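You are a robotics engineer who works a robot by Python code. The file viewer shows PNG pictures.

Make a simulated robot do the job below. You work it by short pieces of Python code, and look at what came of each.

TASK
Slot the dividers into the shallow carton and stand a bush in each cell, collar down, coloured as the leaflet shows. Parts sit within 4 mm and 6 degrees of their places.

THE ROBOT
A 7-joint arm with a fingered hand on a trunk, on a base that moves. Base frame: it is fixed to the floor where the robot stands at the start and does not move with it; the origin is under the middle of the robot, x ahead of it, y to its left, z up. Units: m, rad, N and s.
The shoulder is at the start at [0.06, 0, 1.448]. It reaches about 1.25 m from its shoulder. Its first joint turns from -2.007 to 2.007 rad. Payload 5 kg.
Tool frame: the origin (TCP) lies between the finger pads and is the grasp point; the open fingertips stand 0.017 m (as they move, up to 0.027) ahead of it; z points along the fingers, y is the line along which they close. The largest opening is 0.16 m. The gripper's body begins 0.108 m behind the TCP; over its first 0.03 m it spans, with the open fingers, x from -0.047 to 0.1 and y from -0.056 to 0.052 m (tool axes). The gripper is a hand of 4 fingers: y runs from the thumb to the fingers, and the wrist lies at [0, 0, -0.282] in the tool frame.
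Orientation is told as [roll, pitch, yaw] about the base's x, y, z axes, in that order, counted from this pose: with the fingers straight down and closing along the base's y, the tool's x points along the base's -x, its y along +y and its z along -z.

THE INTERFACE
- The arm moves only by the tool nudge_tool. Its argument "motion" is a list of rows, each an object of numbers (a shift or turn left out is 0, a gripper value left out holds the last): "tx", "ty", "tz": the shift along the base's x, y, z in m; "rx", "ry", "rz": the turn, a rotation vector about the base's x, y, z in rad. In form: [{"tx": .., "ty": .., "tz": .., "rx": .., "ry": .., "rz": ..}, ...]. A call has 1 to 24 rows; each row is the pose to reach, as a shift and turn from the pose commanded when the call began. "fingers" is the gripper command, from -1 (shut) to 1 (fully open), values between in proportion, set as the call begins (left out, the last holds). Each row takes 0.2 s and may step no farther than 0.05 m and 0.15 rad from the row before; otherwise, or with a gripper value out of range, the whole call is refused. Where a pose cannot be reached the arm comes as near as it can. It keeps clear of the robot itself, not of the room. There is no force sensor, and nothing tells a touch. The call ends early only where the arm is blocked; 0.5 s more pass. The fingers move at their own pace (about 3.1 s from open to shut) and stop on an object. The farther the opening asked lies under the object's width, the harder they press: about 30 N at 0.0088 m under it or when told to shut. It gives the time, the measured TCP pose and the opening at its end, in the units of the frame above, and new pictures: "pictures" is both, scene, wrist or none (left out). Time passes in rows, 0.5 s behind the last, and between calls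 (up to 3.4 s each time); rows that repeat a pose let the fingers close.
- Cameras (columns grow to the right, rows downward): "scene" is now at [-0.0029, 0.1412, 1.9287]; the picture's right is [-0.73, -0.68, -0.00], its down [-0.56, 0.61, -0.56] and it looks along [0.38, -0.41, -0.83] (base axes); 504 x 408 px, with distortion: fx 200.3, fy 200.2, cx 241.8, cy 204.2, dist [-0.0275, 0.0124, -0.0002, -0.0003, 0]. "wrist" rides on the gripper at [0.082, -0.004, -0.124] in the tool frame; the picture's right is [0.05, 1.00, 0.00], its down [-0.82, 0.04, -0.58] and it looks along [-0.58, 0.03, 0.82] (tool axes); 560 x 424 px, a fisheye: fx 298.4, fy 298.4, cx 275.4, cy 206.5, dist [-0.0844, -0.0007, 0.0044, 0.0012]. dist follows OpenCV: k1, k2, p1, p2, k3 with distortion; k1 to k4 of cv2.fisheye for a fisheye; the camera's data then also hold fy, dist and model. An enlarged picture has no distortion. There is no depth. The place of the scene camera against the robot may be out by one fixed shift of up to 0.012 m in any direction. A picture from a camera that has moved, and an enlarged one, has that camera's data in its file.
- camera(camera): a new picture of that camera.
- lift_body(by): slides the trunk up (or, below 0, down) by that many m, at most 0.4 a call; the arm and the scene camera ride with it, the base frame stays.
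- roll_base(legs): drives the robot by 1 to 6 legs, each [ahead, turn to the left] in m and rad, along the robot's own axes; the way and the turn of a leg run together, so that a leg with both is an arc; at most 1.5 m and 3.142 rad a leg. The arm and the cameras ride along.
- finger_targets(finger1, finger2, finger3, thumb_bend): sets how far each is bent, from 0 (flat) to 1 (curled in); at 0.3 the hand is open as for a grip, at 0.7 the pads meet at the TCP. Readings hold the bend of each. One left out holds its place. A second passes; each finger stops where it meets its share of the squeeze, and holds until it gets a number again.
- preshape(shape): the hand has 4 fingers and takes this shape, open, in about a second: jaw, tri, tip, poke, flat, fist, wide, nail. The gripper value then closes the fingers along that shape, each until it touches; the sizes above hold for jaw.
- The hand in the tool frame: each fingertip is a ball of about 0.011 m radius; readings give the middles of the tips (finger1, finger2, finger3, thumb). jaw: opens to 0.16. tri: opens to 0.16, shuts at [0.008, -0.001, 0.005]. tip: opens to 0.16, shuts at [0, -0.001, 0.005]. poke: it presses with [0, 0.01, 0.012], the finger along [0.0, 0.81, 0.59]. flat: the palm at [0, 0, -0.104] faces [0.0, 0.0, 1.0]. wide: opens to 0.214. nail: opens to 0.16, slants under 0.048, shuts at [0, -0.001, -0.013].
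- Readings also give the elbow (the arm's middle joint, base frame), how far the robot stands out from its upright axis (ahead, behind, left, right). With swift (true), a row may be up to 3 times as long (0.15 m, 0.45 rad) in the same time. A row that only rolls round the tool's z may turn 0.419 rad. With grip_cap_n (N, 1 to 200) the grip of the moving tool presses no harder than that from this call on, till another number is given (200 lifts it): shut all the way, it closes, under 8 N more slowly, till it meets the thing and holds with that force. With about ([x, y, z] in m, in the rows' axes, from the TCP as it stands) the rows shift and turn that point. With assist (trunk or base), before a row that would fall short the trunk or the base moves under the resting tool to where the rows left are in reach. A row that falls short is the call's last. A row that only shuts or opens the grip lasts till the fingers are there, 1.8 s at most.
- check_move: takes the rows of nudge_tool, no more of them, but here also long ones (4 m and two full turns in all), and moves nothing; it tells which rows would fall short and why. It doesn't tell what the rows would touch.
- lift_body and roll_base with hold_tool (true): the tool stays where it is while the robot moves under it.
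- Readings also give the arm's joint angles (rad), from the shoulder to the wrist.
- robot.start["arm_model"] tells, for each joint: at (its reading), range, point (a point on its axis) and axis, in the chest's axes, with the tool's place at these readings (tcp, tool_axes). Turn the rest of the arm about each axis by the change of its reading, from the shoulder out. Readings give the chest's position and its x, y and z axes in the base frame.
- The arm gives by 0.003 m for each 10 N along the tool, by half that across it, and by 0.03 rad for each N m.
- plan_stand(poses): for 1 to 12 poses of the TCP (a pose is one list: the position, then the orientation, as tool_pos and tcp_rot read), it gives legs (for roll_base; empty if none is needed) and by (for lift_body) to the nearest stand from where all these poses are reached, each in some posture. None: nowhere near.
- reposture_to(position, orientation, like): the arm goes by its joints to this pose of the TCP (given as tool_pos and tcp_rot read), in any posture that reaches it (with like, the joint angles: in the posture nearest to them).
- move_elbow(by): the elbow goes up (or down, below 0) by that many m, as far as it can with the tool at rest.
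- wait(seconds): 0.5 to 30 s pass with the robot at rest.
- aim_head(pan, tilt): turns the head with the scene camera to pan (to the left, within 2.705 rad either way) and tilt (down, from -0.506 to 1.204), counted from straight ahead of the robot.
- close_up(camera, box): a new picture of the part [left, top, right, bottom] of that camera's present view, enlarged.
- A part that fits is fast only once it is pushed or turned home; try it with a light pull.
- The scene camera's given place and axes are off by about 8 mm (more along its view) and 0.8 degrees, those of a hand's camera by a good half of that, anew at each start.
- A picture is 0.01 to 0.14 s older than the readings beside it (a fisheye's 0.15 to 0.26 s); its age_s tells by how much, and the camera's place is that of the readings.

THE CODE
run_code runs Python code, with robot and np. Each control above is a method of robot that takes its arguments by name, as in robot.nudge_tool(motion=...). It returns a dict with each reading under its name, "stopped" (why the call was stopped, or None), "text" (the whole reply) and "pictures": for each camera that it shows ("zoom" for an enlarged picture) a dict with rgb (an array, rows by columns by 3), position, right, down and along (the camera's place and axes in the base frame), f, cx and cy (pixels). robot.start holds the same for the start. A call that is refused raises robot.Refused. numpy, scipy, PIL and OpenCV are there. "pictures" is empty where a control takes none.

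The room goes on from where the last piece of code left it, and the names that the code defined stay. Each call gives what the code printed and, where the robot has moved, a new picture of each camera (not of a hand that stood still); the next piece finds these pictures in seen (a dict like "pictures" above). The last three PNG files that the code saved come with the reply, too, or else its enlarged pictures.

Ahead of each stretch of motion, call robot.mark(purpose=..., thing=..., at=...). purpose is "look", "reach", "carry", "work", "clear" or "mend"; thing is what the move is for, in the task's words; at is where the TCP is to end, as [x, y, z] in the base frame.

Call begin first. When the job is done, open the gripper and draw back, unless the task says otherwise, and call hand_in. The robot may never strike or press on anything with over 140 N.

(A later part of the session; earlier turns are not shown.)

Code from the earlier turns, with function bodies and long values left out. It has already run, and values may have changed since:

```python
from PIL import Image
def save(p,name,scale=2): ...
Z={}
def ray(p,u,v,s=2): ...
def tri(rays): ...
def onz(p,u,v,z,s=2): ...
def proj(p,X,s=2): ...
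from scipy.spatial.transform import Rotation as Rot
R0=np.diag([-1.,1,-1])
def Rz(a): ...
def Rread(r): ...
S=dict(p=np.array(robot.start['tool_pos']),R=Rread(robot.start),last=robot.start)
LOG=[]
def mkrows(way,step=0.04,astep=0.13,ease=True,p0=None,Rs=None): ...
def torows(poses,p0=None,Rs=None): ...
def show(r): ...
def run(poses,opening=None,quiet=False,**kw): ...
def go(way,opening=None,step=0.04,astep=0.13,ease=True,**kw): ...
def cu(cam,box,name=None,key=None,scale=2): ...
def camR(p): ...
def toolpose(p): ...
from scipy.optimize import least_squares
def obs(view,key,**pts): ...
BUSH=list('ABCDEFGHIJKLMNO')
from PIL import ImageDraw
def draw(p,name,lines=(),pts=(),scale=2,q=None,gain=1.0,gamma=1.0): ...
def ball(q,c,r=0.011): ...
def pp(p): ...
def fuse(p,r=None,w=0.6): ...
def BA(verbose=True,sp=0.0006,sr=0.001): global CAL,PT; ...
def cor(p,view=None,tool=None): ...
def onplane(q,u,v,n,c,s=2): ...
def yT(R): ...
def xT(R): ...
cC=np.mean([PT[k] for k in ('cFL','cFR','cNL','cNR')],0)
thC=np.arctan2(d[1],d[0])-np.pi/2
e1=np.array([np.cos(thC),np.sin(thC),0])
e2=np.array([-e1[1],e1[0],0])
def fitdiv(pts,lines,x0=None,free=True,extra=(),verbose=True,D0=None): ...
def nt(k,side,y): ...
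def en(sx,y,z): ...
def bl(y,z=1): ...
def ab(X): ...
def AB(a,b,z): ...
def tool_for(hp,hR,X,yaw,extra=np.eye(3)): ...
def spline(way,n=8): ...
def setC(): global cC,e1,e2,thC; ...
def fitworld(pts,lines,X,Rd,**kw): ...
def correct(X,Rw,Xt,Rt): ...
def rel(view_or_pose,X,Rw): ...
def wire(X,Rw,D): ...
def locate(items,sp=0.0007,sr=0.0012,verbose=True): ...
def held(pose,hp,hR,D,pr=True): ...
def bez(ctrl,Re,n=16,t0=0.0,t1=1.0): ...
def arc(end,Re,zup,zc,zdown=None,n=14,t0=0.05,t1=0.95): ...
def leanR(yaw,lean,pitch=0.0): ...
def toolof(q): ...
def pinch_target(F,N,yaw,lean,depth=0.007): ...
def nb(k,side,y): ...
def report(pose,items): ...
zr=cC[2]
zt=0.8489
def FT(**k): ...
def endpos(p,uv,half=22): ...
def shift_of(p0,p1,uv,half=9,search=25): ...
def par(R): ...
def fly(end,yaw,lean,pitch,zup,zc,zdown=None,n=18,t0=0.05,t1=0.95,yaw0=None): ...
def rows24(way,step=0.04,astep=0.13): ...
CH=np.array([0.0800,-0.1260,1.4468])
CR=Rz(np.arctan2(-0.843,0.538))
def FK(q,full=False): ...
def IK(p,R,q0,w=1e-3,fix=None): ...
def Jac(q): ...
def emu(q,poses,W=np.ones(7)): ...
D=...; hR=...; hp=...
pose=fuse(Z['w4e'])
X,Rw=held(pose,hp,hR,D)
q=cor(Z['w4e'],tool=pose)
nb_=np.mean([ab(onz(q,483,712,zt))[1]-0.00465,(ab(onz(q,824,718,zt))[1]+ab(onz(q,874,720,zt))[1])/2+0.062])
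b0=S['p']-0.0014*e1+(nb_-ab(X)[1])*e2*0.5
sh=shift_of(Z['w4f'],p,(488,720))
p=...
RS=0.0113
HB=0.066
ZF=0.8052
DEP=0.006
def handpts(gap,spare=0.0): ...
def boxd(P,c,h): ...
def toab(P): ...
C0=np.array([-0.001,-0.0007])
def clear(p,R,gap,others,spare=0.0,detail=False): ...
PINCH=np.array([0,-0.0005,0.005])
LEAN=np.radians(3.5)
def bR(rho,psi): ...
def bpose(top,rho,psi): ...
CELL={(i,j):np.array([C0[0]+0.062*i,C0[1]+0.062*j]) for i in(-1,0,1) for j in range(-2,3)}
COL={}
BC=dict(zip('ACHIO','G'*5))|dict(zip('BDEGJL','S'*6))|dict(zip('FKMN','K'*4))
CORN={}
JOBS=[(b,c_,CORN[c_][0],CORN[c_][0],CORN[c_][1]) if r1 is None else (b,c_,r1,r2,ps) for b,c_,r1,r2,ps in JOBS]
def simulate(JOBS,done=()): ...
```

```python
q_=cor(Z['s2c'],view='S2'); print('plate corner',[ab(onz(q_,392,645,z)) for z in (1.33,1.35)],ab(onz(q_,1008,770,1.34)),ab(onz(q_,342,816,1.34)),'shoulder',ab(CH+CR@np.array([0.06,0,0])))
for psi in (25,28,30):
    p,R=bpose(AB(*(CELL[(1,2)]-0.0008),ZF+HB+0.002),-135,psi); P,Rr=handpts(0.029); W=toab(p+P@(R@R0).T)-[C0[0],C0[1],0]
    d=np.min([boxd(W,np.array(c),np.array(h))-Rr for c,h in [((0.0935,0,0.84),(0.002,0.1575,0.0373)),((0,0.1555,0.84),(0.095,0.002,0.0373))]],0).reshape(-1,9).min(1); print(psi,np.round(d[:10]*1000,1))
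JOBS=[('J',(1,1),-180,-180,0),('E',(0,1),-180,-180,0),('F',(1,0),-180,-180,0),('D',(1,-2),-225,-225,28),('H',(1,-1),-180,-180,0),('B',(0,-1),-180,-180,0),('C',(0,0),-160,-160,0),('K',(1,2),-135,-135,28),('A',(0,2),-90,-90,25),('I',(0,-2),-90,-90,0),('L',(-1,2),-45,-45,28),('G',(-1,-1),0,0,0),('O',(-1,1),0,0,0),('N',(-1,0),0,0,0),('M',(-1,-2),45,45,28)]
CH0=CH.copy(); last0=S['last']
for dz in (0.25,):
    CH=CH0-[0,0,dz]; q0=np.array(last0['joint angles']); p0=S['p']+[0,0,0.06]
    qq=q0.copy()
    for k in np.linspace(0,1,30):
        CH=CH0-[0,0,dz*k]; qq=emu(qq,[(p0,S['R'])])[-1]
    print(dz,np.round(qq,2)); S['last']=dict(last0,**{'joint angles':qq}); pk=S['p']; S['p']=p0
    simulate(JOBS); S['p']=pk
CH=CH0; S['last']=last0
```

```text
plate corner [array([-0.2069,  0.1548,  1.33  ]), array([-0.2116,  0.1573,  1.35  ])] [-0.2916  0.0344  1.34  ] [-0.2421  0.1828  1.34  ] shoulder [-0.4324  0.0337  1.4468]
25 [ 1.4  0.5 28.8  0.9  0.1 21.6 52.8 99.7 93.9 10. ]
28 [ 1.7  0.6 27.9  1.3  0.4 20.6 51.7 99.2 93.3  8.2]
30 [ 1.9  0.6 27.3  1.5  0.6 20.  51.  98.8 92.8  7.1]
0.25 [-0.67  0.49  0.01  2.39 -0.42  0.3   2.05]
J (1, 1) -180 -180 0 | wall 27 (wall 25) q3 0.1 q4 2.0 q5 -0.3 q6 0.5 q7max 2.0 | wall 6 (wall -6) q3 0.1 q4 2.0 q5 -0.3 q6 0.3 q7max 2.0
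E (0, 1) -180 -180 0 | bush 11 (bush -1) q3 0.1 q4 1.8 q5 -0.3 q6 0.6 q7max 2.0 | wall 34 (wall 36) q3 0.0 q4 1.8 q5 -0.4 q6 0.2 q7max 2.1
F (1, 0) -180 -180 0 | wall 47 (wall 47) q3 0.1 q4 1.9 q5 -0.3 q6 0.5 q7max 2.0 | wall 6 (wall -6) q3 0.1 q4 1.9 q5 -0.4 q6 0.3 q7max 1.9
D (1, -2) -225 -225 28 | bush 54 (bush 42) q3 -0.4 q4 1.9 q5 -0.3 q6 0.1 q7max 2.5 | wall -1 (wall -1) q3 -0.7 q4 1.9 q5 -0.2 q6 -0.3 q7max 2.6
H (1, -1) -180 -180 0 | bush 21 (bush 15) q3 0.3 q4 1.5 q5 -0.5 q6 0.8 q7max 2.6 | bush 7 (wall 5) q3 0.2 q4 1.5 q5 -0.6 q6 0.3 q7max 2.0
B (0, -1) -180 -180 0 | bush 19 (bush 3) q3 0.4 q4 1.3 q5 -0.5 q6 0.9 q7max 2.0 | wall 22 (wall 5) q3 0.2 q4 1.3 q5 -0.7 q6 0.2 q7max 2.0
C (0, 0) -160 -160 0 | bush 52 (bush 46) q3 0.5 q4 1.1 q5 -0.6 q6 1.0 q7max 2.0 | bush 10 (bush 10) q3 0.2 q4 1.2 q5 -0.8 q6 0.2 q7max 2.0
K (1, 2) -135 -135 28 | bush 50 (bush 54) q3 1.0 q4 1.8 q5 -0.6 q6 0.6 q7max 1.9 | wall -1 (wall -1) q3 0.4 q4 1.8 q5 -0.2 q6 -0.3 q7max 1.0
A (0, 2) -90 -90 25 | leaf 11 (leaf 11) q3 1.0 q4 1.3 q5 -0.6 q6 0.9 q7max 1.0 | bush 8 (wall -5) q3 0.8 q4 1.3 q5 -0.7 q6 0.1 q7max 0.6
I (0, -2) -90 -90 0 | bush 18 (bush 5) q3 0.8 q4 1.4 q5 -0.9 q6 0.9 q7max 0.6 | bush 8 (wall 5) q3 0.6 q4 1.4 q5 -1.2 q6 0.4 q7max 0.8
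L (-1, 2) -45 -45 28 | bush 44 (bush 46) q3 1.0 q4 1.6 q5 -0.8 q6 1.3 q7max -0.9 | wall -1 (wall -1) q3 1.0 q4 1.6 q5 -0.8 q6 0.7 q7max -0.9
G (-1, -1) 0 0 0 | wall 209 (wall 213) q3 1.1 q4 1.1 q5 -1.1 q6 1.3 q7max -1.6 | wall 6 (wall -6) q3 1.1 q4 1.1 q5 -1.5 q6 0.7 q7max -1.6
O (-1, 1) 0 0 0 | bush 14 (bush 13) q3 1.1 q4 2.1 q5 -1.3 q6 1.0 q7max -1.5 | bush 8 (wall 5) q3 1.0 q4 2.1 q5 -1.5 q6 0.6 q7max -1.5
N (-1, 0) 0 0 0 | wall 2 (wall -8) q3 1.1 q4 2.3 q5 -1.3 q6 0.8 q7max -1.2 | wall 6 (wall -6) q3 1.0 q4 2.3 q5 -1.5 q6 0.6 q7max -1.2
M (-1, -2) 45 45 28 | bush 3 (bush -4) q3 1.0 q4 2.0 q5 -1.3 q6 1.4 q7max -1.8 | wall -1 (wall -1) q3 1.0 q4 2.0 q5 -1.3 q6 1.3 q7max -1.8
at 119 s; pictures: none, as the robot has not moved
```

```python
from scipy.ndimage import map_coordinates, gaussian_filter
def prep(p,sg=0.8):
    if '_L' not in p: p['_L']=np.stack([gaussian_filter(np.log(p['rgb'][...,c].astype(np.float32)+14),sg) for c in range(3)])
    return p['_L']
def profile(L,uv,n,ts):
    P=uv[:,None,:]+ts[None,:,None]*n[:,None,:]; g=0
    for c in range(3):
        a=map_coordinates(L[c],[(P[...,1]+0.6*n[:,None,1]),(P[...,0]+0.6*n[:,None,0])],order=1,mode='nearest'); b=map_coordinates(L[c],[(P[...,1]-0.6*n[:,None,1]),(P[...,0]-0.6*n[:,None,0])],order=1,mode='nearest'); g=g+(a-b)**2
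    return np.sqrt(g)
def occluded(o,X,spheres):
    C,Rr=spheres; d=X-o; D=np.linalg.norm(d,axis=1); d=d/D[:,None]; t=(C-o)@d.T
    dist=np.sqrt(np.maximum(((C-o)**2).sum(1)[:,None]-t**2,0)); return ((dist<Rr[:,None])&(t<D[None]+0.004)&(t>0.02)).any(0)
def handsph(gap):
    P,Rr=handpts(gap); k=list(range(54))+list(range(54,63))+list(range(81,90)); return P[k],Rr[k]+0.002
def edgefit(q,model,x0,prior,rng=(9,5,3,2),spheres=None,minG=0.05):
    """model(x)->(points, tangents, weights)"""
    L=prep(q); H,W=L.shape[1:]; x=np.array(x0,float)
    for R_ in rng:
        X,T,w=model(x); uv=proj(q,X,1); t=proj(q,X+T*1e-4,1)-uv; t/=np.linalg.norm(t,axis=1)[:,None]+1e-12; n=np.stack([-t[:,1],t[:,0]],1)
        ok=(w>0)&(uv[:,0]>6)&(uv[:,0]<W-6)&(uv[:,1]>6)&(uv[:,1]<H-6)&((X-q['position'])@q['along']>0.02)
        if 'dist' in q: ok&=np.hypot(uv[:,0]-q['cx'],uv[:,1]-q['cy'])<285
        if spheres is not None: ok&=~occluded(q['position'],X,spheres)
        ts=np.arange(-R_,R_+0.01,0.25); G=profile(L,uv,n,ts)*np.exp(-0.5*(ts/R_)**2)[None]; k=G.argmax(1); g=G.max(1)
        ok&=(g>minG)&(k>0)&(k<len(ts)-1); tgt=uv+ts[k][:,None]*n; ww=np.sqrt(np.minimum(g/0.2,1)*w)[ok]
        def F(y): return np.r_[ww*((proj(q,model(y)[0][ok],1)-tgt[ok])*n[ok]).sum(1)/0.8,prior(y)] if ok.any() else prior(y)
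        def Fr(y):
            e=F(y); m=ok.sum(); e[:m]=e[:m]/(1+e[:m]**2/2)**0.35; return e
        s=least_squares(Fr,x,x_scale=1e-3); x=s.x
    e=F(x)[:ok.sum()]; return x,dict(n=int(ok.sum()),inl=float((np.abs(e)<1.2).mean()) if ok.any() else 0,tgt=tgt[ok],sd=np.sqrt(np.diag(np.linalg.inv(s.jac.T@s.jac)))*2)
BD=dict(rb=0.0064,rs=0.0112,rc=0.0253,H=0.066,hc=0.006)
def bushmodel(o,Rb,BD_=None):
    """Rb: frame with z = the bush's axis pointing down. x: top centre (3), tilt (2)"""
    ang=np.linspace(0,2*np.pi,48,endpoint=False); cs=np.stack([np.cos(ang),np.sin(ang),0*ang],1); tn=np.stack([-np.sin(ang),np.cos(ang),0*ang],1)
    def m(x):
        D=dict(BD) if len(x)==5 else dict(zip(BD,x[5:])); R=Rb@Rot.from_rotvec([x[3],x[4],0]).as_matrix(); c=x[:3]; oc=R.T@(o-c)
        az=np.arctan2(oc[1],oc[0]); dh=np.hypot(oc[0],oc[1]); P=[cs*D['rb']];T=[tn];w=[np.full(48,2.0)]
        da=np.arccos(min(D['rs']/dh,0.999))
        for sgn in (1,-1):
            a=az+sgn*da; zz=np.linspace(0.006,D['H']-D['hc']-0.004,14); P.append(np.stack([0*zz+D['rs']*np.cos(a),0*zz+D['rs']*np.sin(a),zz],1)); T.append(np.tile([0,0,1.],(14,1))); w.append(np.full(14,1.0*(dh>0.03)))
        a=az+ang; cs2=np.stack([np.cos(a),np.sin(a),0*a],1); tn2=np.stack([-np.sin(a),np.cos(a),0*a],1)
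        near=np.cos(ang)>D['rc']/max(dh,1e-6); nr=np.clip((np.cos(ang)-D['rc']/max(dh,1e-6))*20,0,1)
        Pc=cs2*D['rc']+np.outer(D['H']-D['hc']+0.0008+nr*(D['hc']-0.0016),[0,0,1]); 
        # hidden by the stem?
        d=Pc-oc; tt=np.linspace(0,1,25); Q=oc+d[:,None,:]*(((np.linspace(0,D['H']-D['hc'],25)-oc[2])[None]/d[:,2:3])[...,None]); hid=(np.hypot(Q[...,0],Q[...,1])<D['rs']+0.0012).any(1)
        P.append(Pc);T.append(tn2);w.append(np.where(hid,0,1.5))
        return c+np.vstack(P)@R.T,np.vstack(T)@R.T,np.concatenate(w)
    return m
def coarse(q,model,x0,axes,span,stepm,spheres=None,mask=None):
    L=prep(q); H,W=L.shape[1:]; X,T,w=model(x0); uv0=proj(q,X,1); t=proj(q,X+T*1e-4,1)-uv0; t/=np.linalg.norm(t,axis=1)[:,None]+1e-12; n=np.stack([-t[:,1],t[:,0]],1)
    ok=(w>0)&(uv0[:,0]>6)&(uv0[:,0]<W-6)&(uv0[:,1]>6)&(uv0[:,1]<H-6)&((X-q['position'])@q['along']>0.02)
    if spheres is not None: ok&=~occluded(q['position'],X,spheres)
    if mask is not None: ok&=mask
    J=[(proj(q,model(x0+a*1e-4)[0],1)-uv0)[ok]/1e-4 for a in axes]; best=(-1,None)
    for i in np.arange(-span,span+1e-9,stepm):
        for j in np.arange(-span,span+1e-9,stepm):
            sc=(np.minimum(profile(L,uv0[ok]+J[0]*i+J[1]*j,n[ok],np.zeros(1))[:,0],0.35)*w[ok]).sum()
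            if sc>best[0]: best=(sc,x0+axes[0]*i+axes[1]*j)
    return best[1]
def overlay(p,q,sets,name,scale=2,crop=None):
    a=((p['rgb']/255.)**0.65*255).astype('uint8'); im=Image.fromarray(a); im=im.resize((im.width*scale,im.height*scale),Image.LANCZOS); d=ImageDraw.Draw(im)
    for qq,X,c in sets:
        X=X[(X-qq['position'])@qq['along']>0.02]
        for u,v in proj(qq,X,scale): d.ellipse([u-1,v-1,u+1,v+1],fill=c)
    if crop: im=im.crop(crop)
    if name: im.save(name)
    return im
ims=[]
for key,b in [('wB2','L'),('wB2','M'),('wC3','C'),('wC1','L')]:
    q=cor(key); m=bushmodel(q['position'],R0); x0=np.r_[PT[b],0,0,list(BD.values())]
    x,info=edgefit(q,m,x0,lambda y:np.r_[(y[:2]-x0[:2])/0.002,(y[2]-0.8673)/0.0001,y[3:5]/0.002,(y[5:]-x0[5:])/0.001],rng=(5,3,2))
    print(b,(x[:3]-PT[b])*1000,x[3:5],x[5:]*1000,info['n'],round(info['inl'],2)); X,_,w=m(x); u,v=proj(q,x[:3]-[0,0,0.03])[0]
    ims.append(overlay(Z[key],q,[(q,X[w>0],'lime')],None,2,(int(u-140),int(v-180),int(u+140),int(v+180))))
Image.fromarray(np.hstack([np.array(i) for i in ims])).save('a.png')
```

```text
L [0.0046 0.2586 0.1535] [0.0001 0.0006] [ 6.913  11.9032 24.8067 66.1751  6.731 ] 110 0.94
M [0.0776 0.4116 0.1572] [-0.0002 -0.0006] [ 6.8546 11.3859 25.8752 65.5429  6.9106] 115 1.0
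C [-0.3408  0.3247  0.1611] [-0.0007 -0.0013] [ 6.8663 11.9039 24.3853 64.8031  6.9576] 111 0.95
L [ 0.2203 -0.0373  0.1552] [0.0014 0.0007] [ 6.8934 11.8795 26.3008 66.3201  7.265 ] 111 0.96
at 119 s; pictures: a.png
```

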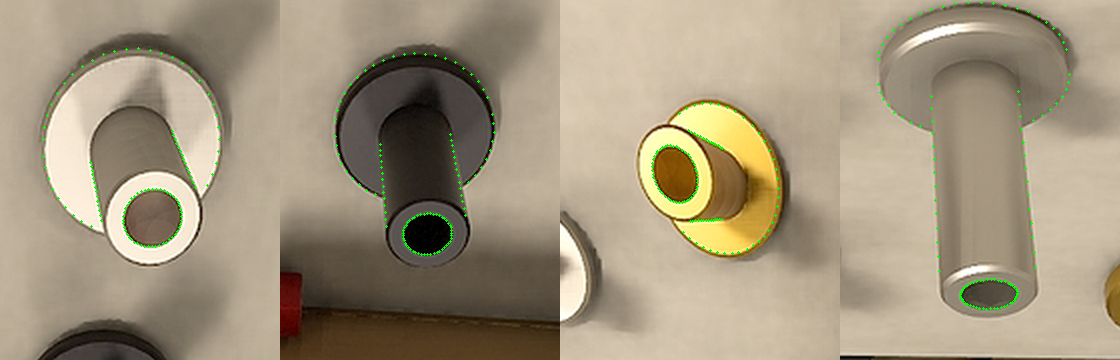

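```python
BD=dict(rb=0.0069,rs=0.0119,rc=0.0259,H=0.066,hc=0.007); RS=0.012
def cartonmodel(x):
    """x: a,b,yaw,z of the carton; rim edges"""
    P=[];T=[]
    for s_ in (1,-1):
        for w_ in (0.0915,0.0953):
            t=np.linspace(-0.148,0.148,60); P.append(np.stack([0*t+s_*w_,t,0*t],1)); T.append(np.tile([0,1.,0],(60,1)))
        for w_ in (0.1535,0.1573):
            t=np.linspace(-0.086,0.086,36); P.append(np.stack([t,0*t+s_*w_,0*t],1)); T.append(np.tile([1.,0,0],(36,1)))
    R=Rz(thC+x[2]); P=np.vstack(P); return AB(x[0],x[1],0.8773+x[3])+P@R.T,np.vstack(T)@R.T,np.ones(len(P))
def grab():
    p=robot.camera(camera='wrist')['pictures']['wrist']; p['read']={k:S['last'][k] for k in ('tool_pos','tcp_rot','fingertips')}; return p
def wsph(pose,gap,extra=None):
    P,Rr=handsph(gap); W=pose[0]+P@(pose[1]@R0).T
    if extra is not None: W=np.vstack([W,extra[0]]); Rr=np.r_[Rr,extra[1]]
    return W,Rr
def fitcarton(p,pose,gap,extra=None):
    q=cor(p,tool=pose); sph=wsph(pose,gap,extra); x0=np.array([C0[0],C0[1],0,0])
    x=coarse(q,cartonmodel,x0,[np.array([1.,0,0,0]),np.array([0,1.,0,0])],0.003,0.0005,sph)
    x,info=edgefit(q,cartonmodel,x,lambda y:np.r_[(y[:2]-x0[:2])/0.003,y[2]/0.005,y[3]/0.001],rng=(2,1.5),spheres=sph)
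    return x,info,q
robot.mark(purpose='clear',thing='short divider',at=(S['p']+[0,0,0.06]).tolist())
r=run([(S['p'],S['R'])],opening=0.014)
gp,gR=bpose(PT['J'],-180,0)
robot.mark(purpose='reach',thing='silver bush',at=gp.tolist())
r=run(mkrows(fly(gp+[0,0,0.045],thC-np.pi,LEAN,0,0.90,0.93),0.035),opening=0.04); print(r['fingertips'],r['bend'])
p=grab(); pose=fuse(p); x,info,q=fitcarton(p,pose,0.04); print(x*1000,info['n'],info['inl'],info['sd']*1000)
overlay(p,q,[(q,cartonmodel(x)[0],'lime')],'a.png')
```

```text
t 120.4 pos [0.509, -0.3483, 0.8438] rot [0.115, -0.004, 2.74] open 0.0133 stopped None
  err mm [ 1.3717 -0.8201 -0.3039] mrad [ 3.635  -0.8702  0.5762] q [-0.878, 1.227, -0.199, 2.133, -0.393, -0.201, 2.161] chest [0.0791, -0.1263, 1.4472]
t 122.6 pos [0.6867, -0.3433, 0.9096] rot [0.065, -0.004, 2.74] open 0.0377 stopped None
  err mm [-0.5494 -2.6505 -1.5702] mrad [-2.0421  5.2101 -1.3505] q [-0.723, 1.105, 0.035, 1.831, -0.414, 0.239, 2.112] chest [0.0789, -0.1266, 1.4477]
[[0.0297, 0.1251, -0.0154], [-0.0002, 0.0297, 0.007], [-0.0302, 0.1256, -0.015], [0.0003, -0.0317, 0.0039]] [0.01, 0.6, 0.01, 0.61]
[ 0.3292 -2.6347 -0.2849  0.564 ] 198 0.9747474747474747 [0.7232 0.2297 2.8831 0.5566]
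at 123 s; pictures: scene, wrist, a.png
```

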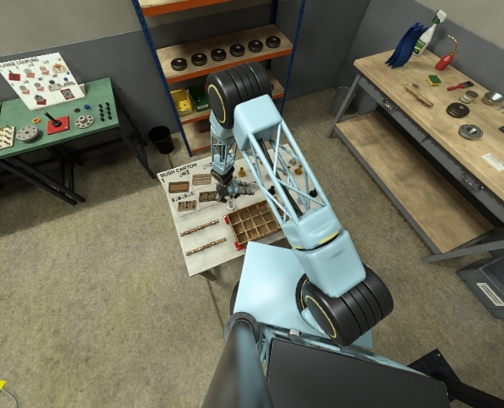

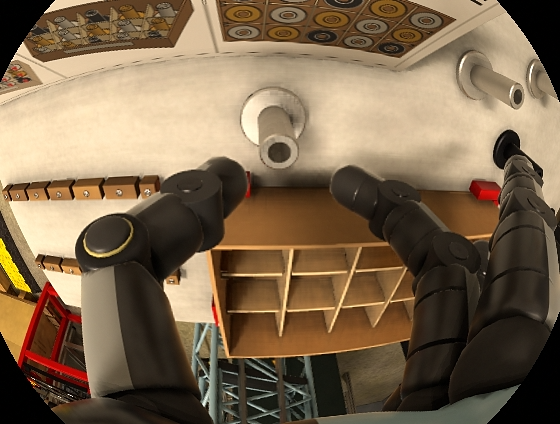

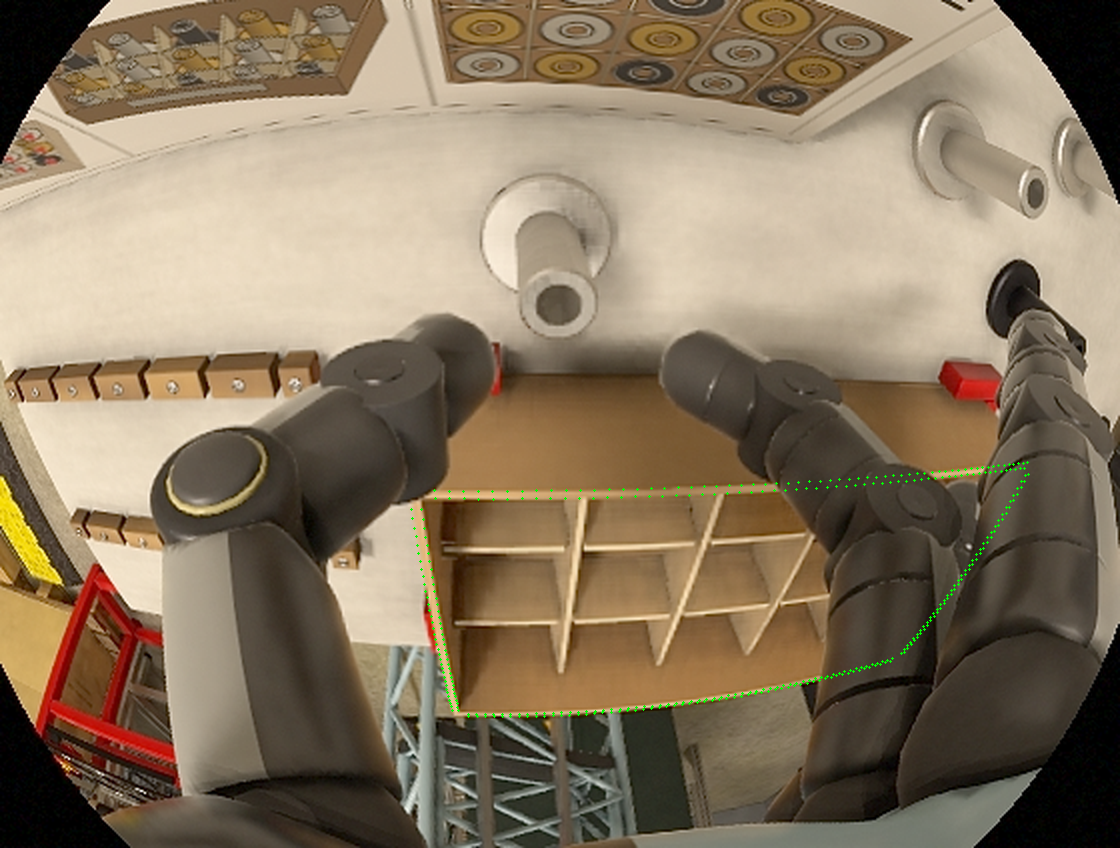

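```python
r=robot.lift_body(by=-0.25,hold_tool=True); S['last']=r; LOG.append(r); show(r); print(r['stopped'],r['elbow'])
CH=np.array(r['chest position'])
def fitstanding(b,name=None,gap=0.04):
    pr=grab(); pose=fuse(pr); u,v=proj(cor(pr,tool=pose),PT[b]-[0,0,0.025],1)[0]
    u=float(np.clip(u,85,475)); v=float(np.clip(v,85,339)); p=cu('wrist',[u-85,v-85,u+85,v+85]); q=cor(p,tool=pose); sph=wsph(pose,gap)
    m=bushmodel(q['position'],R0); x0=np.r_[PT[b][:2],0.8673,0,0]; I=np.eye(5)
    x=coarse(q,m,x0,[I[0],I[1]],0.005,0.0005,sph)
    x,info=edgefit(q,m,x,lambda y:np.r_[(y[:2]-x0[:2])/0.004,(y[2]-0.8673)/0.0008,y[3:5]/0.002],rng=(4,3,2),spheres=sph)
    X,_,w=m(x); im=overlay(p,q,[(q,X[w>0],'lime')],name,1)
    print(b,'seen minus stored mm',np.round((x[:3]-PT[b])*1000,1),'n',info['n'],'inl',round(info['inl'],2))
    return x[:3],pose,info,im
top,pose,info,im=fitstanding('J','a.png')
```

```text
t 126.8 pos [0.6876, -0.3426, 0.9093] rot [0.065, -0.002, 2.74] open 0.0377 stopped None
  err mm [ 0.3506 -1.9505 -1.8702] mrad [-2.8226  3.3687 -1.3544] q [-0.602, 0.653, 0.188, 1.976, -0.339, 0.559, 2.012] chest [0.0805, -0.1257, 1.1959]
None [0.4257, -0.3021, 1.5695]
J seen minus stored mm [-0.7 -0.3  1.4] n 111 inl 0.98
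at 127 s; pictures: scene, wrist, a.png
```

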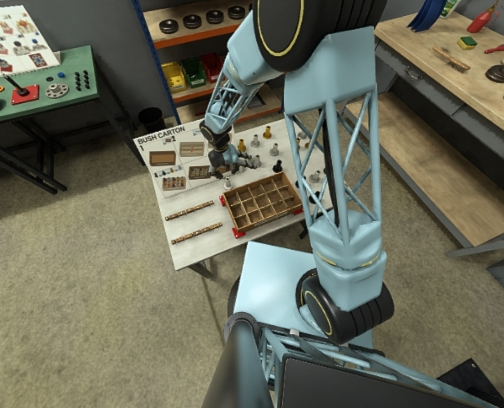

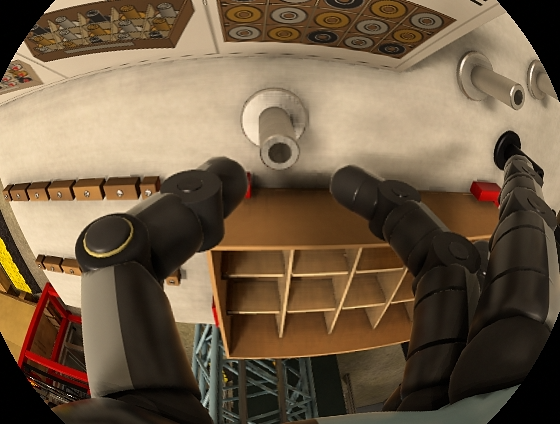

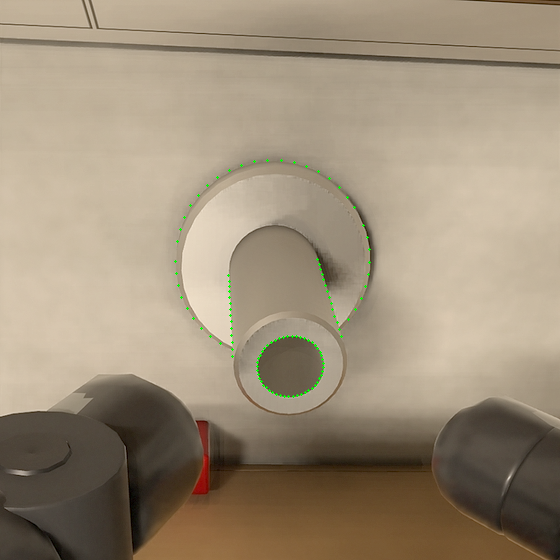

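```python
import inspect
print(JOBS); print(CELL); print(COL); print(BC)
print(S['last']['text'])
simulate(JOBS)
```

```text
[('J', (1, 1), -180, -180, 0), ('E', (0, 1), -180, -180, 0), ('F', (1, 0), -180, -180, 0), ('D', (1, -2), -225, -225, 28), ('H', (1, -1), -180, -180, 0), ('B', (0, -1), -180, -180, 0), ('C', (0, 0), -160, -160, 0), ('K', (1, 2), -135, -135, 28), ('A', (0, 2), -90, -90, 25), ('I', (0, -2), -90, -90, 0), ('L', (-1, 2), -45, -45, 28), ('G', (-1, -1), 0, 0, 0), ('O', (-1, 1), 0, 0, 0), ('N', (-1, 0), 0, 0, 0), ('M', (-1, -2), 45, 45, 28)]
{(-1, -2): array([-0.063 , -0.1247]), (-1, -1): array([-0.063 , -0.0627]), (-1, 0): array([-0.063 , -0.0007]), (-1, 1): array([-0.063 ,  0.0613]), (-1, 2): array([-0.063 ,  0.1233]), (0, -2): array([-0.001 , -0.1247]), (0, -1): array([-0.001 , -0.0627]), (0, 0): array([-0.001 , -0.0007]), (0, 1): array([-0.001 ,  0.0613]), (0, 2): array([-0.001 ,  0.1233]), (1, -2): array([ 0.061 , -0.1247]), (1, -1): array([ 0.061 , -0.0627]), (1, 0): array([ 0.061 , -0.0007]), (1, 1): array([0.061 , 0.0613]), (1, 2): array([0.061 , 0.1233])}
{(1, 2): 'K', (1, 1): 'S', (1, 0): 'K', (1, -1): 'G', (1, -2): 'S', (0, 2): 'G', (0, 1): 'S', (0, 0): 'G', (0, -1): 'S', (0, -2): 'G', (-1, 2): 'S', (-1, 1): 'G', (-1, 0): 'K', (-1, -1): 'S', (-1, -2): 'K'}
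{'A': 'G', 'C': 'G', 'H': 'G', 'I': 'G', 'O': 'G', 'B': 'S', 'D': 'S', 'E': 'S', 'G': 'S', 'J': 'S', 'L': 'S', 'F': 'K', 'K': 'K', 'M': 'K', 'N': 'K'}
time: 126.8
tool_pos: [0.6876, -0.3426, 0.9093]
tcp_rot: [0.065, -0.002, 2.74]
opening: 0.0377
shape: tip
bend: [0.01, 0.6, 0.01, 0.61]
fingertips: [[0.0297, 0.1251, -0.0154], [-0.0002, 0.0297, 0.007], [-0.0302, 0.1256, -0.015], [0.0003, -0.0317, 0.0039]]
joint angles: [-0.602, 0.653, 0.188, 1.976, -0.339, 0.559, 2.012]
elbow: [0.4257, -0.3021, 1.5695]
trunk travel left (down, up): [-0.553, 0.437]
robot x, y, heading: [0.0812, -0.124, -1.001]
stands out: [0.621, 0.31, 0.479, 0.35]
chest position: [0.0805, -0.1257, 1.1959]
chest axes: [[0.538, -0.843, 0.0], [0.843, 0.538, -0.0002], [0.0002, 0.0001, 1.0]]
head pan, tilt: [0.222, 1.131]
J (1, 1) -180 -180 0 | wall 27 (wall 25) q3 0.2 q4 2.0 q5 -0.4 q6 0.5 q7max 2.0 | wall 6 (wall -6) q3 0.1 q4 2.0 q5 -0.4 q6 0.3 q7max 2.0
E (0, 1) -180 -180 0 | bush 11 (bush -1) q3 0.2 q4 1.8 q5 -0.4 q6 0.6 q7max 2.0 | wall 34 (wall 36) q3 0.1 q4 1.8 q5 -0.5 q6 0.2 q7max 2.1
F (1, 0) -180 -180 0 | wall 47 (wall 47) q3 0.2 q4 1.9 q5 -0.4 q6 0.5 q7max 2.1 | wall 6 (wall -6) q3 0.1 q4 1.9 q5 -0.4 q6 0.3 q7max 1.9
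D (1, -2) -225 -225 28 | bush 54 (bush 41) q3 -0.4 q4 1.9 q5 -0.3 q6 0.1 q7max 2.6 | wall -1 (wall -1) q3 -0.7 q4 1.9 q5 -0.3 q6 -0.3 q7max 2.7
H (1, -1) -180 -180 0 | bush 20 (bush 14) q3 0.4 q4 1.5 q5 -0.5 q6 0.8 q7max 2.7 | bush 6 (wall 5) q3 0.3 q4 1.5 q5 -0.7 q6 0.4 q7max 2.0
B (0, -1) -180 -180 0 | bush 18 (bush 3) q3 0.4 q4 1.3 q5 -0.5 q6 0.9 q7max 2.0 | wall 22 (wall 5) q3 0.2 q4 1.3 q5 -0.8 q6 0.3 q7max 2.1
C (0, 0) -160 -160 0 | bush 52 (bush 45) q3 0.5 q4 1.2 q5 -0.6 q6 1.0 q7max 2.1 | bush 9 (bush 9) q3 0.3 q4 1.2 q5 -0.9 q6 0.3 q7max 2.1
K (1, 2) -135 -135 28 | bush 50 (bush 53) q3 1.0 q4 1.8 q5 -0.7 q6 0.6 q7max 2.0 | wall -1 (wall -1) q3 0.4 q4 1.8 q5 -0.3 q6 -0.3 q7max 1.0
A (0, 2) -90 -90 25 | leaf 11 (leaf 11) q3 1.0 q4 1.3 q5 -0.7 q6 1.0 q7max 1.1 | bush 7 (wall -5) q3 0.8 q4 1.3 q5 -0.8 q6 0.2 q7max 0.6
I (0, -2) -90 -90 0 | bush 18 (bush 5) q3 0.8 q4 1.4 q5 -0.9 q6 0.9 q7max 0.6 | bush 8 (wall 5) q3 0.7 q4 1.4 q5 -1.3 q6 0.4 q7max 0.8
L (-1, 2) -45 -45 28 | bush 44 (bush 46) q3 1.1 q4 1.6 q5 -0.8 q6 1.4 q7max -0.8 | wall -1 (wall -1) q3 1.0 q4 1.6 q5 -0.8 q6 0.7 q7max -0.8
G (-1, -1) 0 0 0 | wall 209 (wall 213) q3 1.1 q4 1.1 q5 -1.1 q6 1.3 q7max -1.6 | wall 6 (wall -6) q3 1.1 q4 1.1 q5 -1.5 q6 0.8 q7max -1.6
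O (-1, 1) 0 0 0 | bush 13 (bush 12) q3 1.1 q4 2.1 q5 -1.3 q6 1.0 q7max -1.5 | bush 8 (wall 5) q3 1.1 q4 2.1 q5 -1.5 q6 0.7 q7max -1.5
N (-1, 0) 0 0 0 | wall 2 (wall -8) q3 1.1 q4 2.3 q5 -1.3 q6 0.9 q7max -1.2 | wall 6 (wall -6) q3 1.0 q4 2.3 q5 -1.5 q6 0.7 q7max -1.2
M (-1, -2) 45 45 28 | bush 2 (bush -4) q3 1.0 q4 2.0 q5 -1.3 q6 1.4 q7max -1.7 | wall -1 (wall -1) q3 1.0 q4 2.0 q5 -1.3 q6 1.3 q7max -1.7
at 127 s; pictures: none, as the robot has not moved
```

```python
print(PINCH)
gp,gR=bpose(top,-180,0); tp,tR=correct(pose[0],pose[1],gp,gR)
robot.mark(purpose='reach',thing='silver bush',at=[float(v) for v in tp])
r=go([(tp,tR)],step=0.025)
p=cu('wrist',[175,110,385,320],'a.png')
pose2=fuse(grab()); print('pose - goal mm',(pose2[0]-gp)*1000)
```

```text
[ 0.     -0.0005  0.005 ]
t 127.9 pos [0.6848, -0.3424, 0.8675] rot [0.056, 0.001, 2.74] open 0.0377 stopped None
  err mm [-1.0595 -2.7807 -1.2141] mrad [ 2.7204  0.3616 -2.857 ] q [-0.62, 0.721, 0.159, 1.979, -0.351, 0.482, 2.023] chest [0.0804, -0.1258, 1.196]
pose - goal mm [-1.1668 -0.9516 -0.0549]
at 128 s; pictures: scene, wrist, a.png
```

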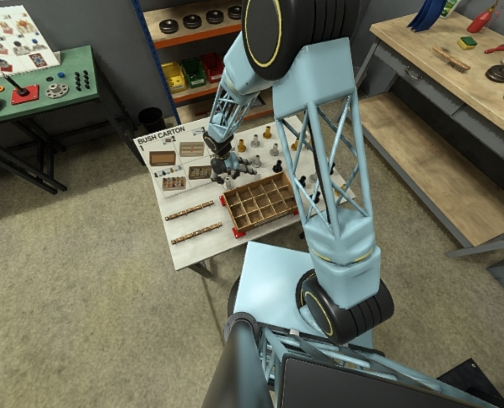

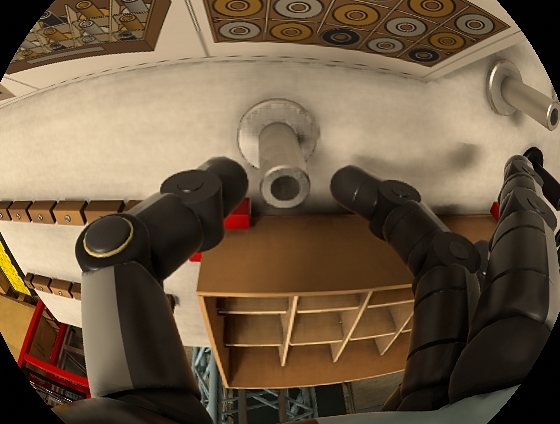

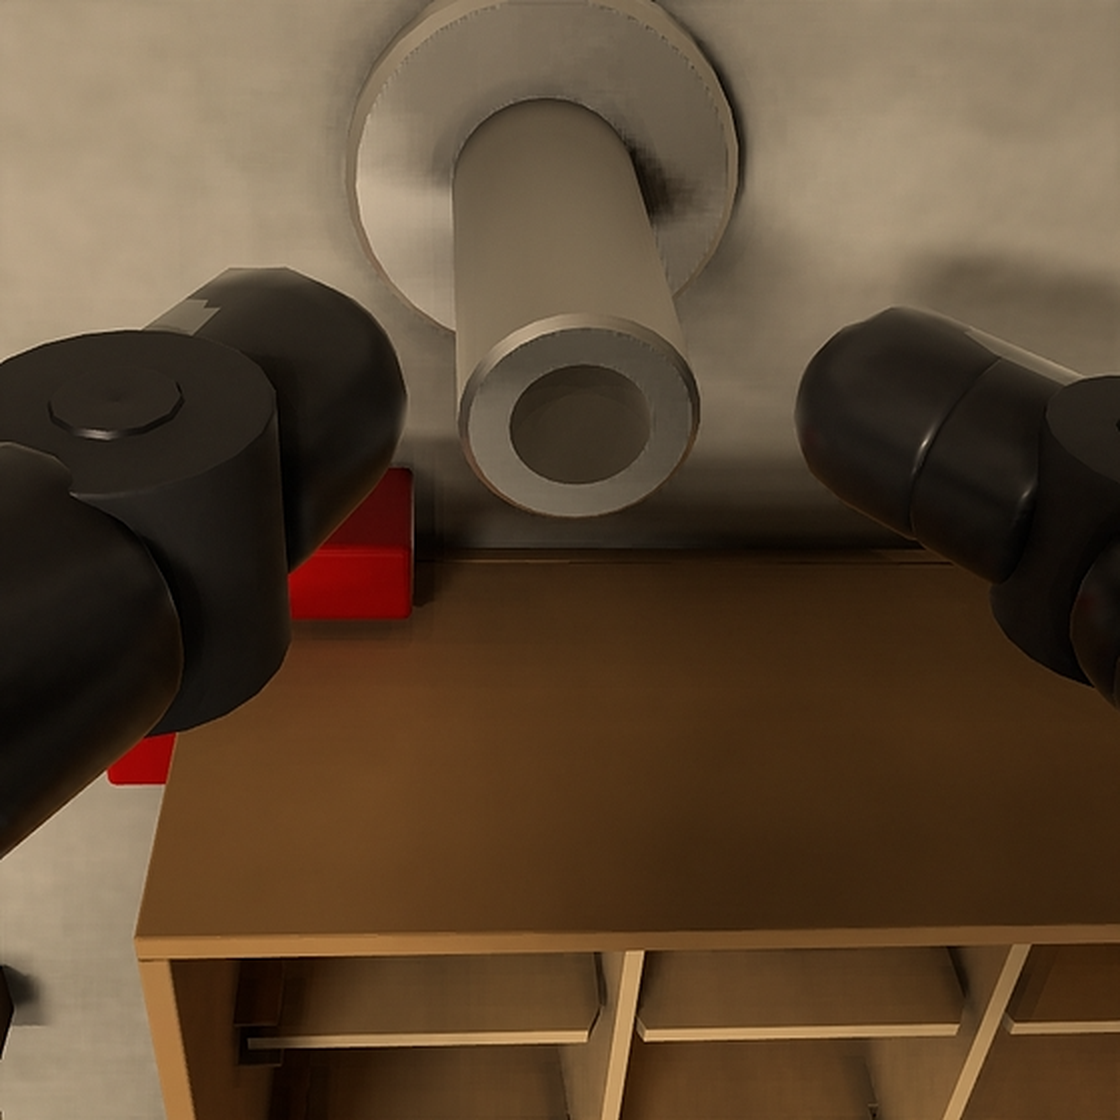

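```python
def fitheld(psi,gap,name=None,x0=None,box=None,span=0.004,free=0.08):
    """bush in the tool frame: top centre, axis frame"""
    Rh=bR(0,psi); Rb=(Rh@R0).T@(Rz(thC)@R0)   # nominal bush frame in the tool
    c0=PINCH-Rb[:,2]*DEP
    pr=grab(); qf=cor(pr,tool='T'); u,v=proj(qf,c0+Rb[:,2]*0.025,1)[0]
    p=cu('wrist',box or [u-70,v-70,u+70,v+70]); q=cor(p,tool='T'); sph=handsph(gap)
    m=bushmodel(q['position'],Rb); x0=np.r_[c0,0,0] if x0 is None else x0; I=np.eye(5)
    x=coarse(q,m,x0,[np.r_[Rb[:,0],0,0],np.r_[Rb[:,1],0,0]],span,0.0005,sph)
    x,info=edgefit(q,m,x,lambda y:np.r_[(y[:3]-x0[:3])/0.003,y[3:5]/free],rng=(6,4,3,2),spheres=sph)
    X,_,w=m(x); im=overlay(p,q,[(q,X[w>0],'lime')],name,1)
    Rr=Rb@Rot.from_rotvec([x[3],x[4],0]).as_matrix()
    print('held: top-nominal (bush axes) mm',np.round(Rb.T@(x[:3]-c0)*1000,1),'tilt deg',np.round(np.degrees(x[3:5]),1),'n',info['n'],'inl',round(info['inl'],2),'sd',np.round(info['sd']*1000,1))
    return x[:3],Rr,x,im
hp,hR,x,im=fitheld(0,0.038,'a.png',free=0.004)
print(S['last']['fingertips'])
```

```text
held: top-nominal (bush axes) mm [ 0.9 -1.4 -0.2] tilt deg [-0.4 -0.3] n 105 inl 0.98 sd [0.2 0.  0.3 1.2 2.1]
[[0.0297, 0.1251, -0.0154], [-0.0002, 0.0297, 0.007], [-0.0302, 0.1256, -0.015], [0.0003, -0.0317, 0.0039]]
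at 128 s; pictures: a.png
```

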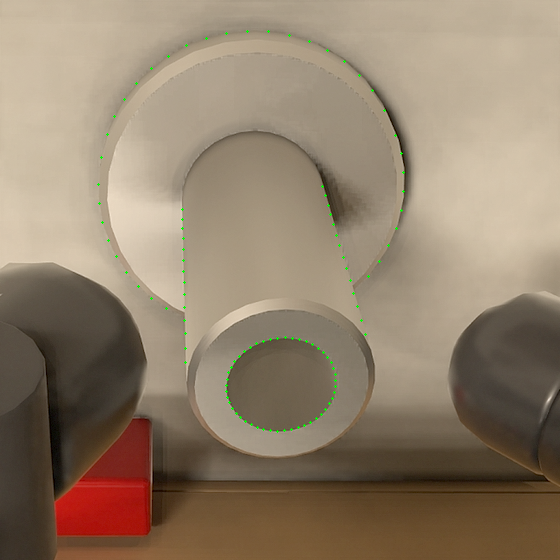

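```python
r=run([(S['p'],S['R'])]*3,opening=0.015,grip_cap_n=20)
print(r['bend'],r['fingertips'])
hp,hR,x,im=fitheld(0,0.023,'a.png')
```

```text
t 130.3 pos [0.6861, -0.3416, 0.8685] rot [0.056, 0.001, 2.74] open 0.0214 stopped None
  err mm [ 0.2405 -1.9807 -0.2141] mrad [ 2.7204  0.3616 -2.857 ] q [-0.621, 0.721, 0.157, 1.979, -0.351, 0.482, 2.023] chest [0.0807, -0.1258, 1.196]
[0.26, 0.66, 0.26, 0.64] [[0.03, 0.0958, 0.0037], [0.0001, 0.0189, 0.0053], [-0.0301, 0.095, 0.0039], [0.0005, -0.022, 0.0033]]
held: top-nominal (bush axes) mm [ 0.3  0.5 -0.8] tilt deg [ 0.2 -0.6] n 95 inl 0.97 sd [0.2 0.  0.3 1.2 2.2]
at 130 s; pictures: scene, wrist, a.png
```

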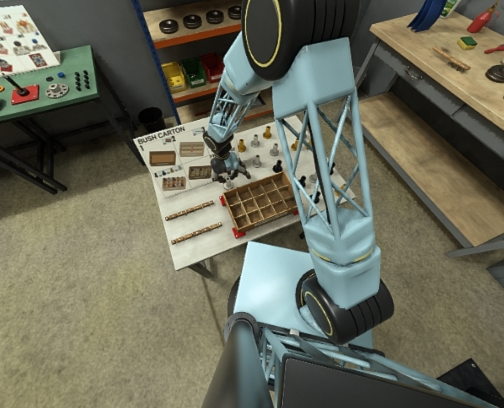

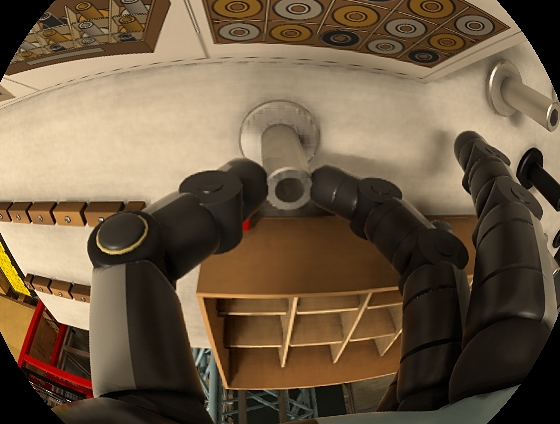

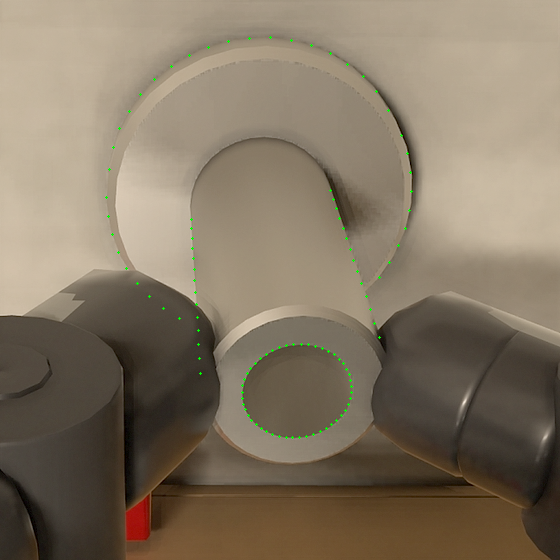

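```python
FT(finger1=0,finger3=0)
def carry(b,cell,rho,psi,zb=0.886,zc=0.975,zup=0.945):
    tgt=AB(*CELL[cell],zb+HB); p,R=bpose(tgt,rho,psi); yaw=thC+np.radians(rho)
    robot.mark(purpose='carry',thing={'K':'black','S':'silver','G':'gold'}[BC[b]]+' bush',at=[float(v) for v in p-[0,0,zb-ZF]])
    r=run(rows24(fly(p,yaw,LEAN*np.cos(np.radians(psi)),np.radians(psi),zup,zc,None),0.035,0.12)); S['yaw']=yaw
    return r
r=carry('J',(1,1),-180,0,zc=0.965)
print(r['bend'],r['fingertips'])
hp,hR,x,im=fitheld(0,0.023,'a.png')
```

```text
t 131.3 tips [[0.0294, 0.1203, -0.0119], [0.0001, 0.0189, 0.0053], [-0.0305, 0.1208, -0.0112], [0.0005, -0.022, 0.0033]] [0.05, 0.66, 0.05, 0.64] None
t 133.4 pos [0.5775, -0.3464, 0.9523] rot [0.062, 0.0, 2.739] open 0.1354 stopped None
  err mm [ 0.1152 -2.852   1.2788] mrad [-0.8409  0.3569 -2.3583] q [-0.522, 0.457, 0.192, 2.239, -0.323, 0.482, 1.953] chest [0.0811, -0.1256, 1.1982]
[0.02, 0.66, 0.02, 0.64] [[0.0294, 0.1244, -0.0144], [0.0001, 0.0189, 0.0053], [-0.0308, 0.1252, -0.0154], [0.0005, -0.022, 0.0033]]
held: top-nominal (bush axes) mm [ 0.4  0.6 -0.9] tilt deg [ 0.3 -0.5] n 97 inl 0.99 sd [0.2 0.  0.3 1.  2. ]
at 133 s; pictures: scene, wrist, a.png
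```

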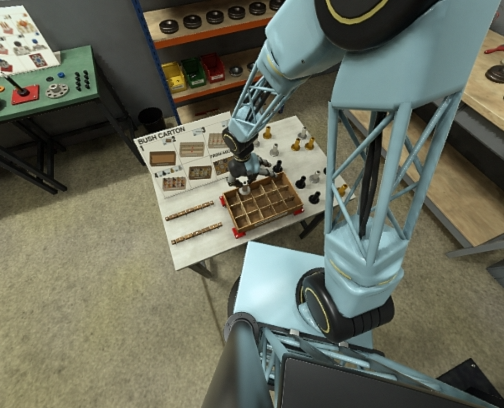

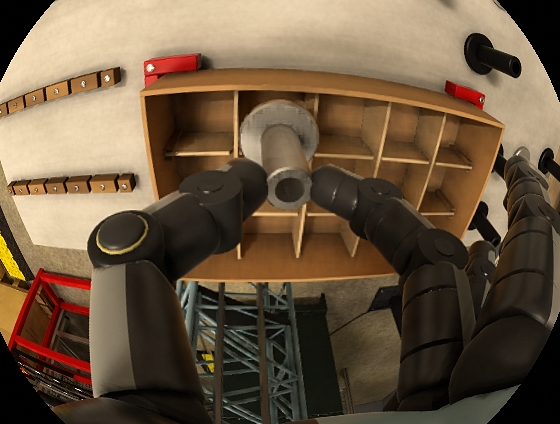

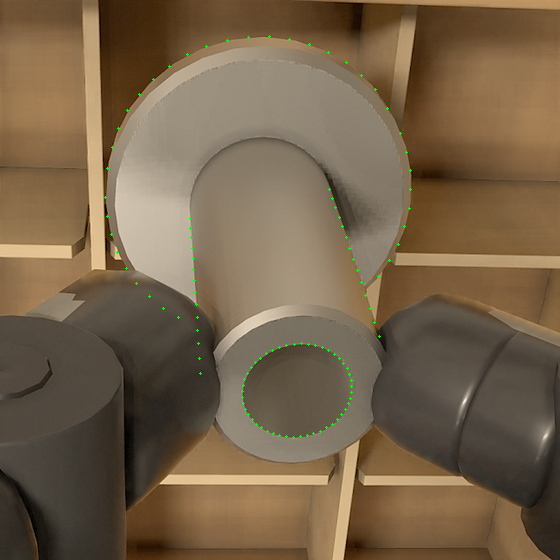

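```python
def bushsph(top,Rw):
    z=Rw[:,2]; P=[top+z*t for t in np.linspace(0.004,0.055,8)]; Rr=[0.014]*8
    for a in np.linspace(0,2*np.pi,16,endpoint=False):
        P.append(top+z*0.0625+0.019*(Rw[:,0]*np.cos(a)+Rw[:,1]*np.sin(a))); Rr.append(0.009)
    return np.array(P),np.array(Rr)
def where(cell,hp,hR,gap=0.023,name=None,scale=2):
    """the held bush against the carton as seen from the hand"""
    pr=grab(); pose=fuse(pr); Rt=pose[1]@R0; X=pose[0]+Rt@hp; Rw=Rt@hR
    x,info,q=fitcarton(pr,pose,gap,bushsph(X,Rw))
    cen=AB(x[0],x[1],0)+Rz(thC+x[2])@np.array([cell[0]*0.062,cell[1]*0.062,0]); cen[2]=ZF+x[3]
    bot=X+Rw[:,2]*HB; d=Rz(-thC)@(bot-cen); tl=Rz(-thC)@(-Rw[:,2])
    print('carton',np.round(x*1000,1),'n',info['n'],'inl',round(info['inl'],2),'sd',np.round(info['sd']*1000,1),'| collar - cell (a,b,z) mm',np.round(d*1000,1),'tilt deg',np.round(np.degrees(tl[:2]),1))
    if name: overlay(pr,q,[(q,cartonmodel(x)[0],'lime')],name,scale)
    return X,Rw,cen,d
X,Rw,cen,d=where((1,1),hp,hR,name='a.png')
```

```text
carton [-0.3 -2.1 -2.1 -0.3] n 263 inl 0.97 sd [0.1 0.2 1.4 0.3] | collar - cell (a,b,z) mm [ 0.1 -1.6 82.7] tilt deg [ 0.5 -0.2]
at 133 s; pictures: a.png
```

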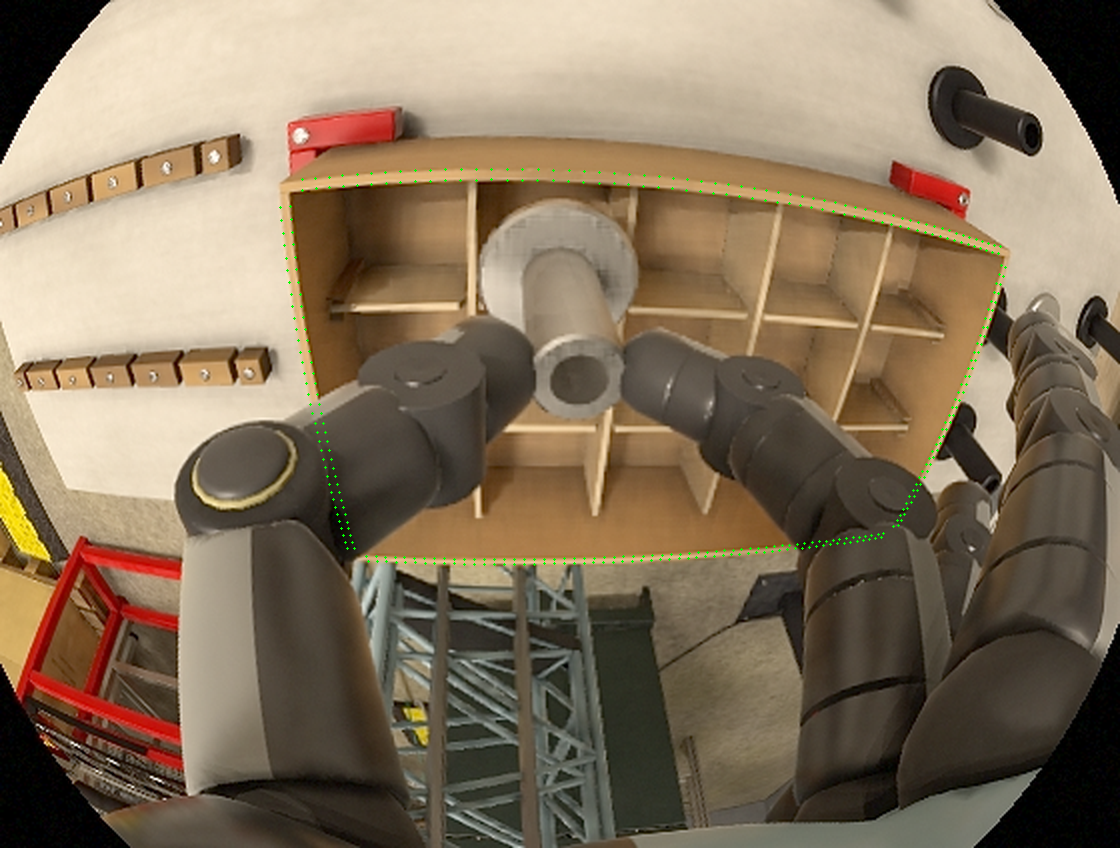

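```python
def lower(d,gapz=0.0007,aim=(0,0),step=0.028):
    sh=Rz(thC)@np.array([aim[0]-d[0],aim[1]-d[1],0]); p1=S['p']+sh-[0,0,0.008]; p2=S['p']+sh-[0,0,d[2]-gapz]
    return go([(p1,S['R']),(p2,S['R'])],step=step)
r=lower(d)
print(r['bend'],r['fingertips'])
hp,hR,x,im=fitheld(0,0.023,'a.png')
X,Rw,cen,d=where((1,1),hp,hR,name='b.png')
```

```text
t 134.6 pos [0.5779, -0.3454, 0.8701] rot [0.062, 0.0, 2.741] open 0.1352 stopped None
  err mm [-0.0013 -3.3343  1.0328] mrad [-0.8412  0.3561 -0.3583] q [-0.611, 0.62, 0.093, 2.234, -0.379, 0.318, 2.016] chest [0.0807, -0.1255, 1.1984]
[0.02, 0.66, 0.02, 0.64] [[0.0294, 0.1244, -0.0144], [0.0001, 0.0189, 0.0053], [-0.0308, 0.1252, -0.0154], [0.0005, -0.022, 0.0033]]
held: top-nominal (bush axes) mm [ 0.6  0.5 -1.6] tilt deg [-0.   0.2] n 68 inl 0.97 sd [0.2 0.  0.3 1.3 3.6]
carton [-1.7 -1.5 -1.2 -0.1] n 185 inl 0.92 sd [0.2 0.3 1.2 0.3] | collar - cell (a,b,z) mm [ 2.5 -1.   0.9] tilt deg [-0.1  0.1]
at 135 s; pictures: scene, wrist, a.png, b.png
```

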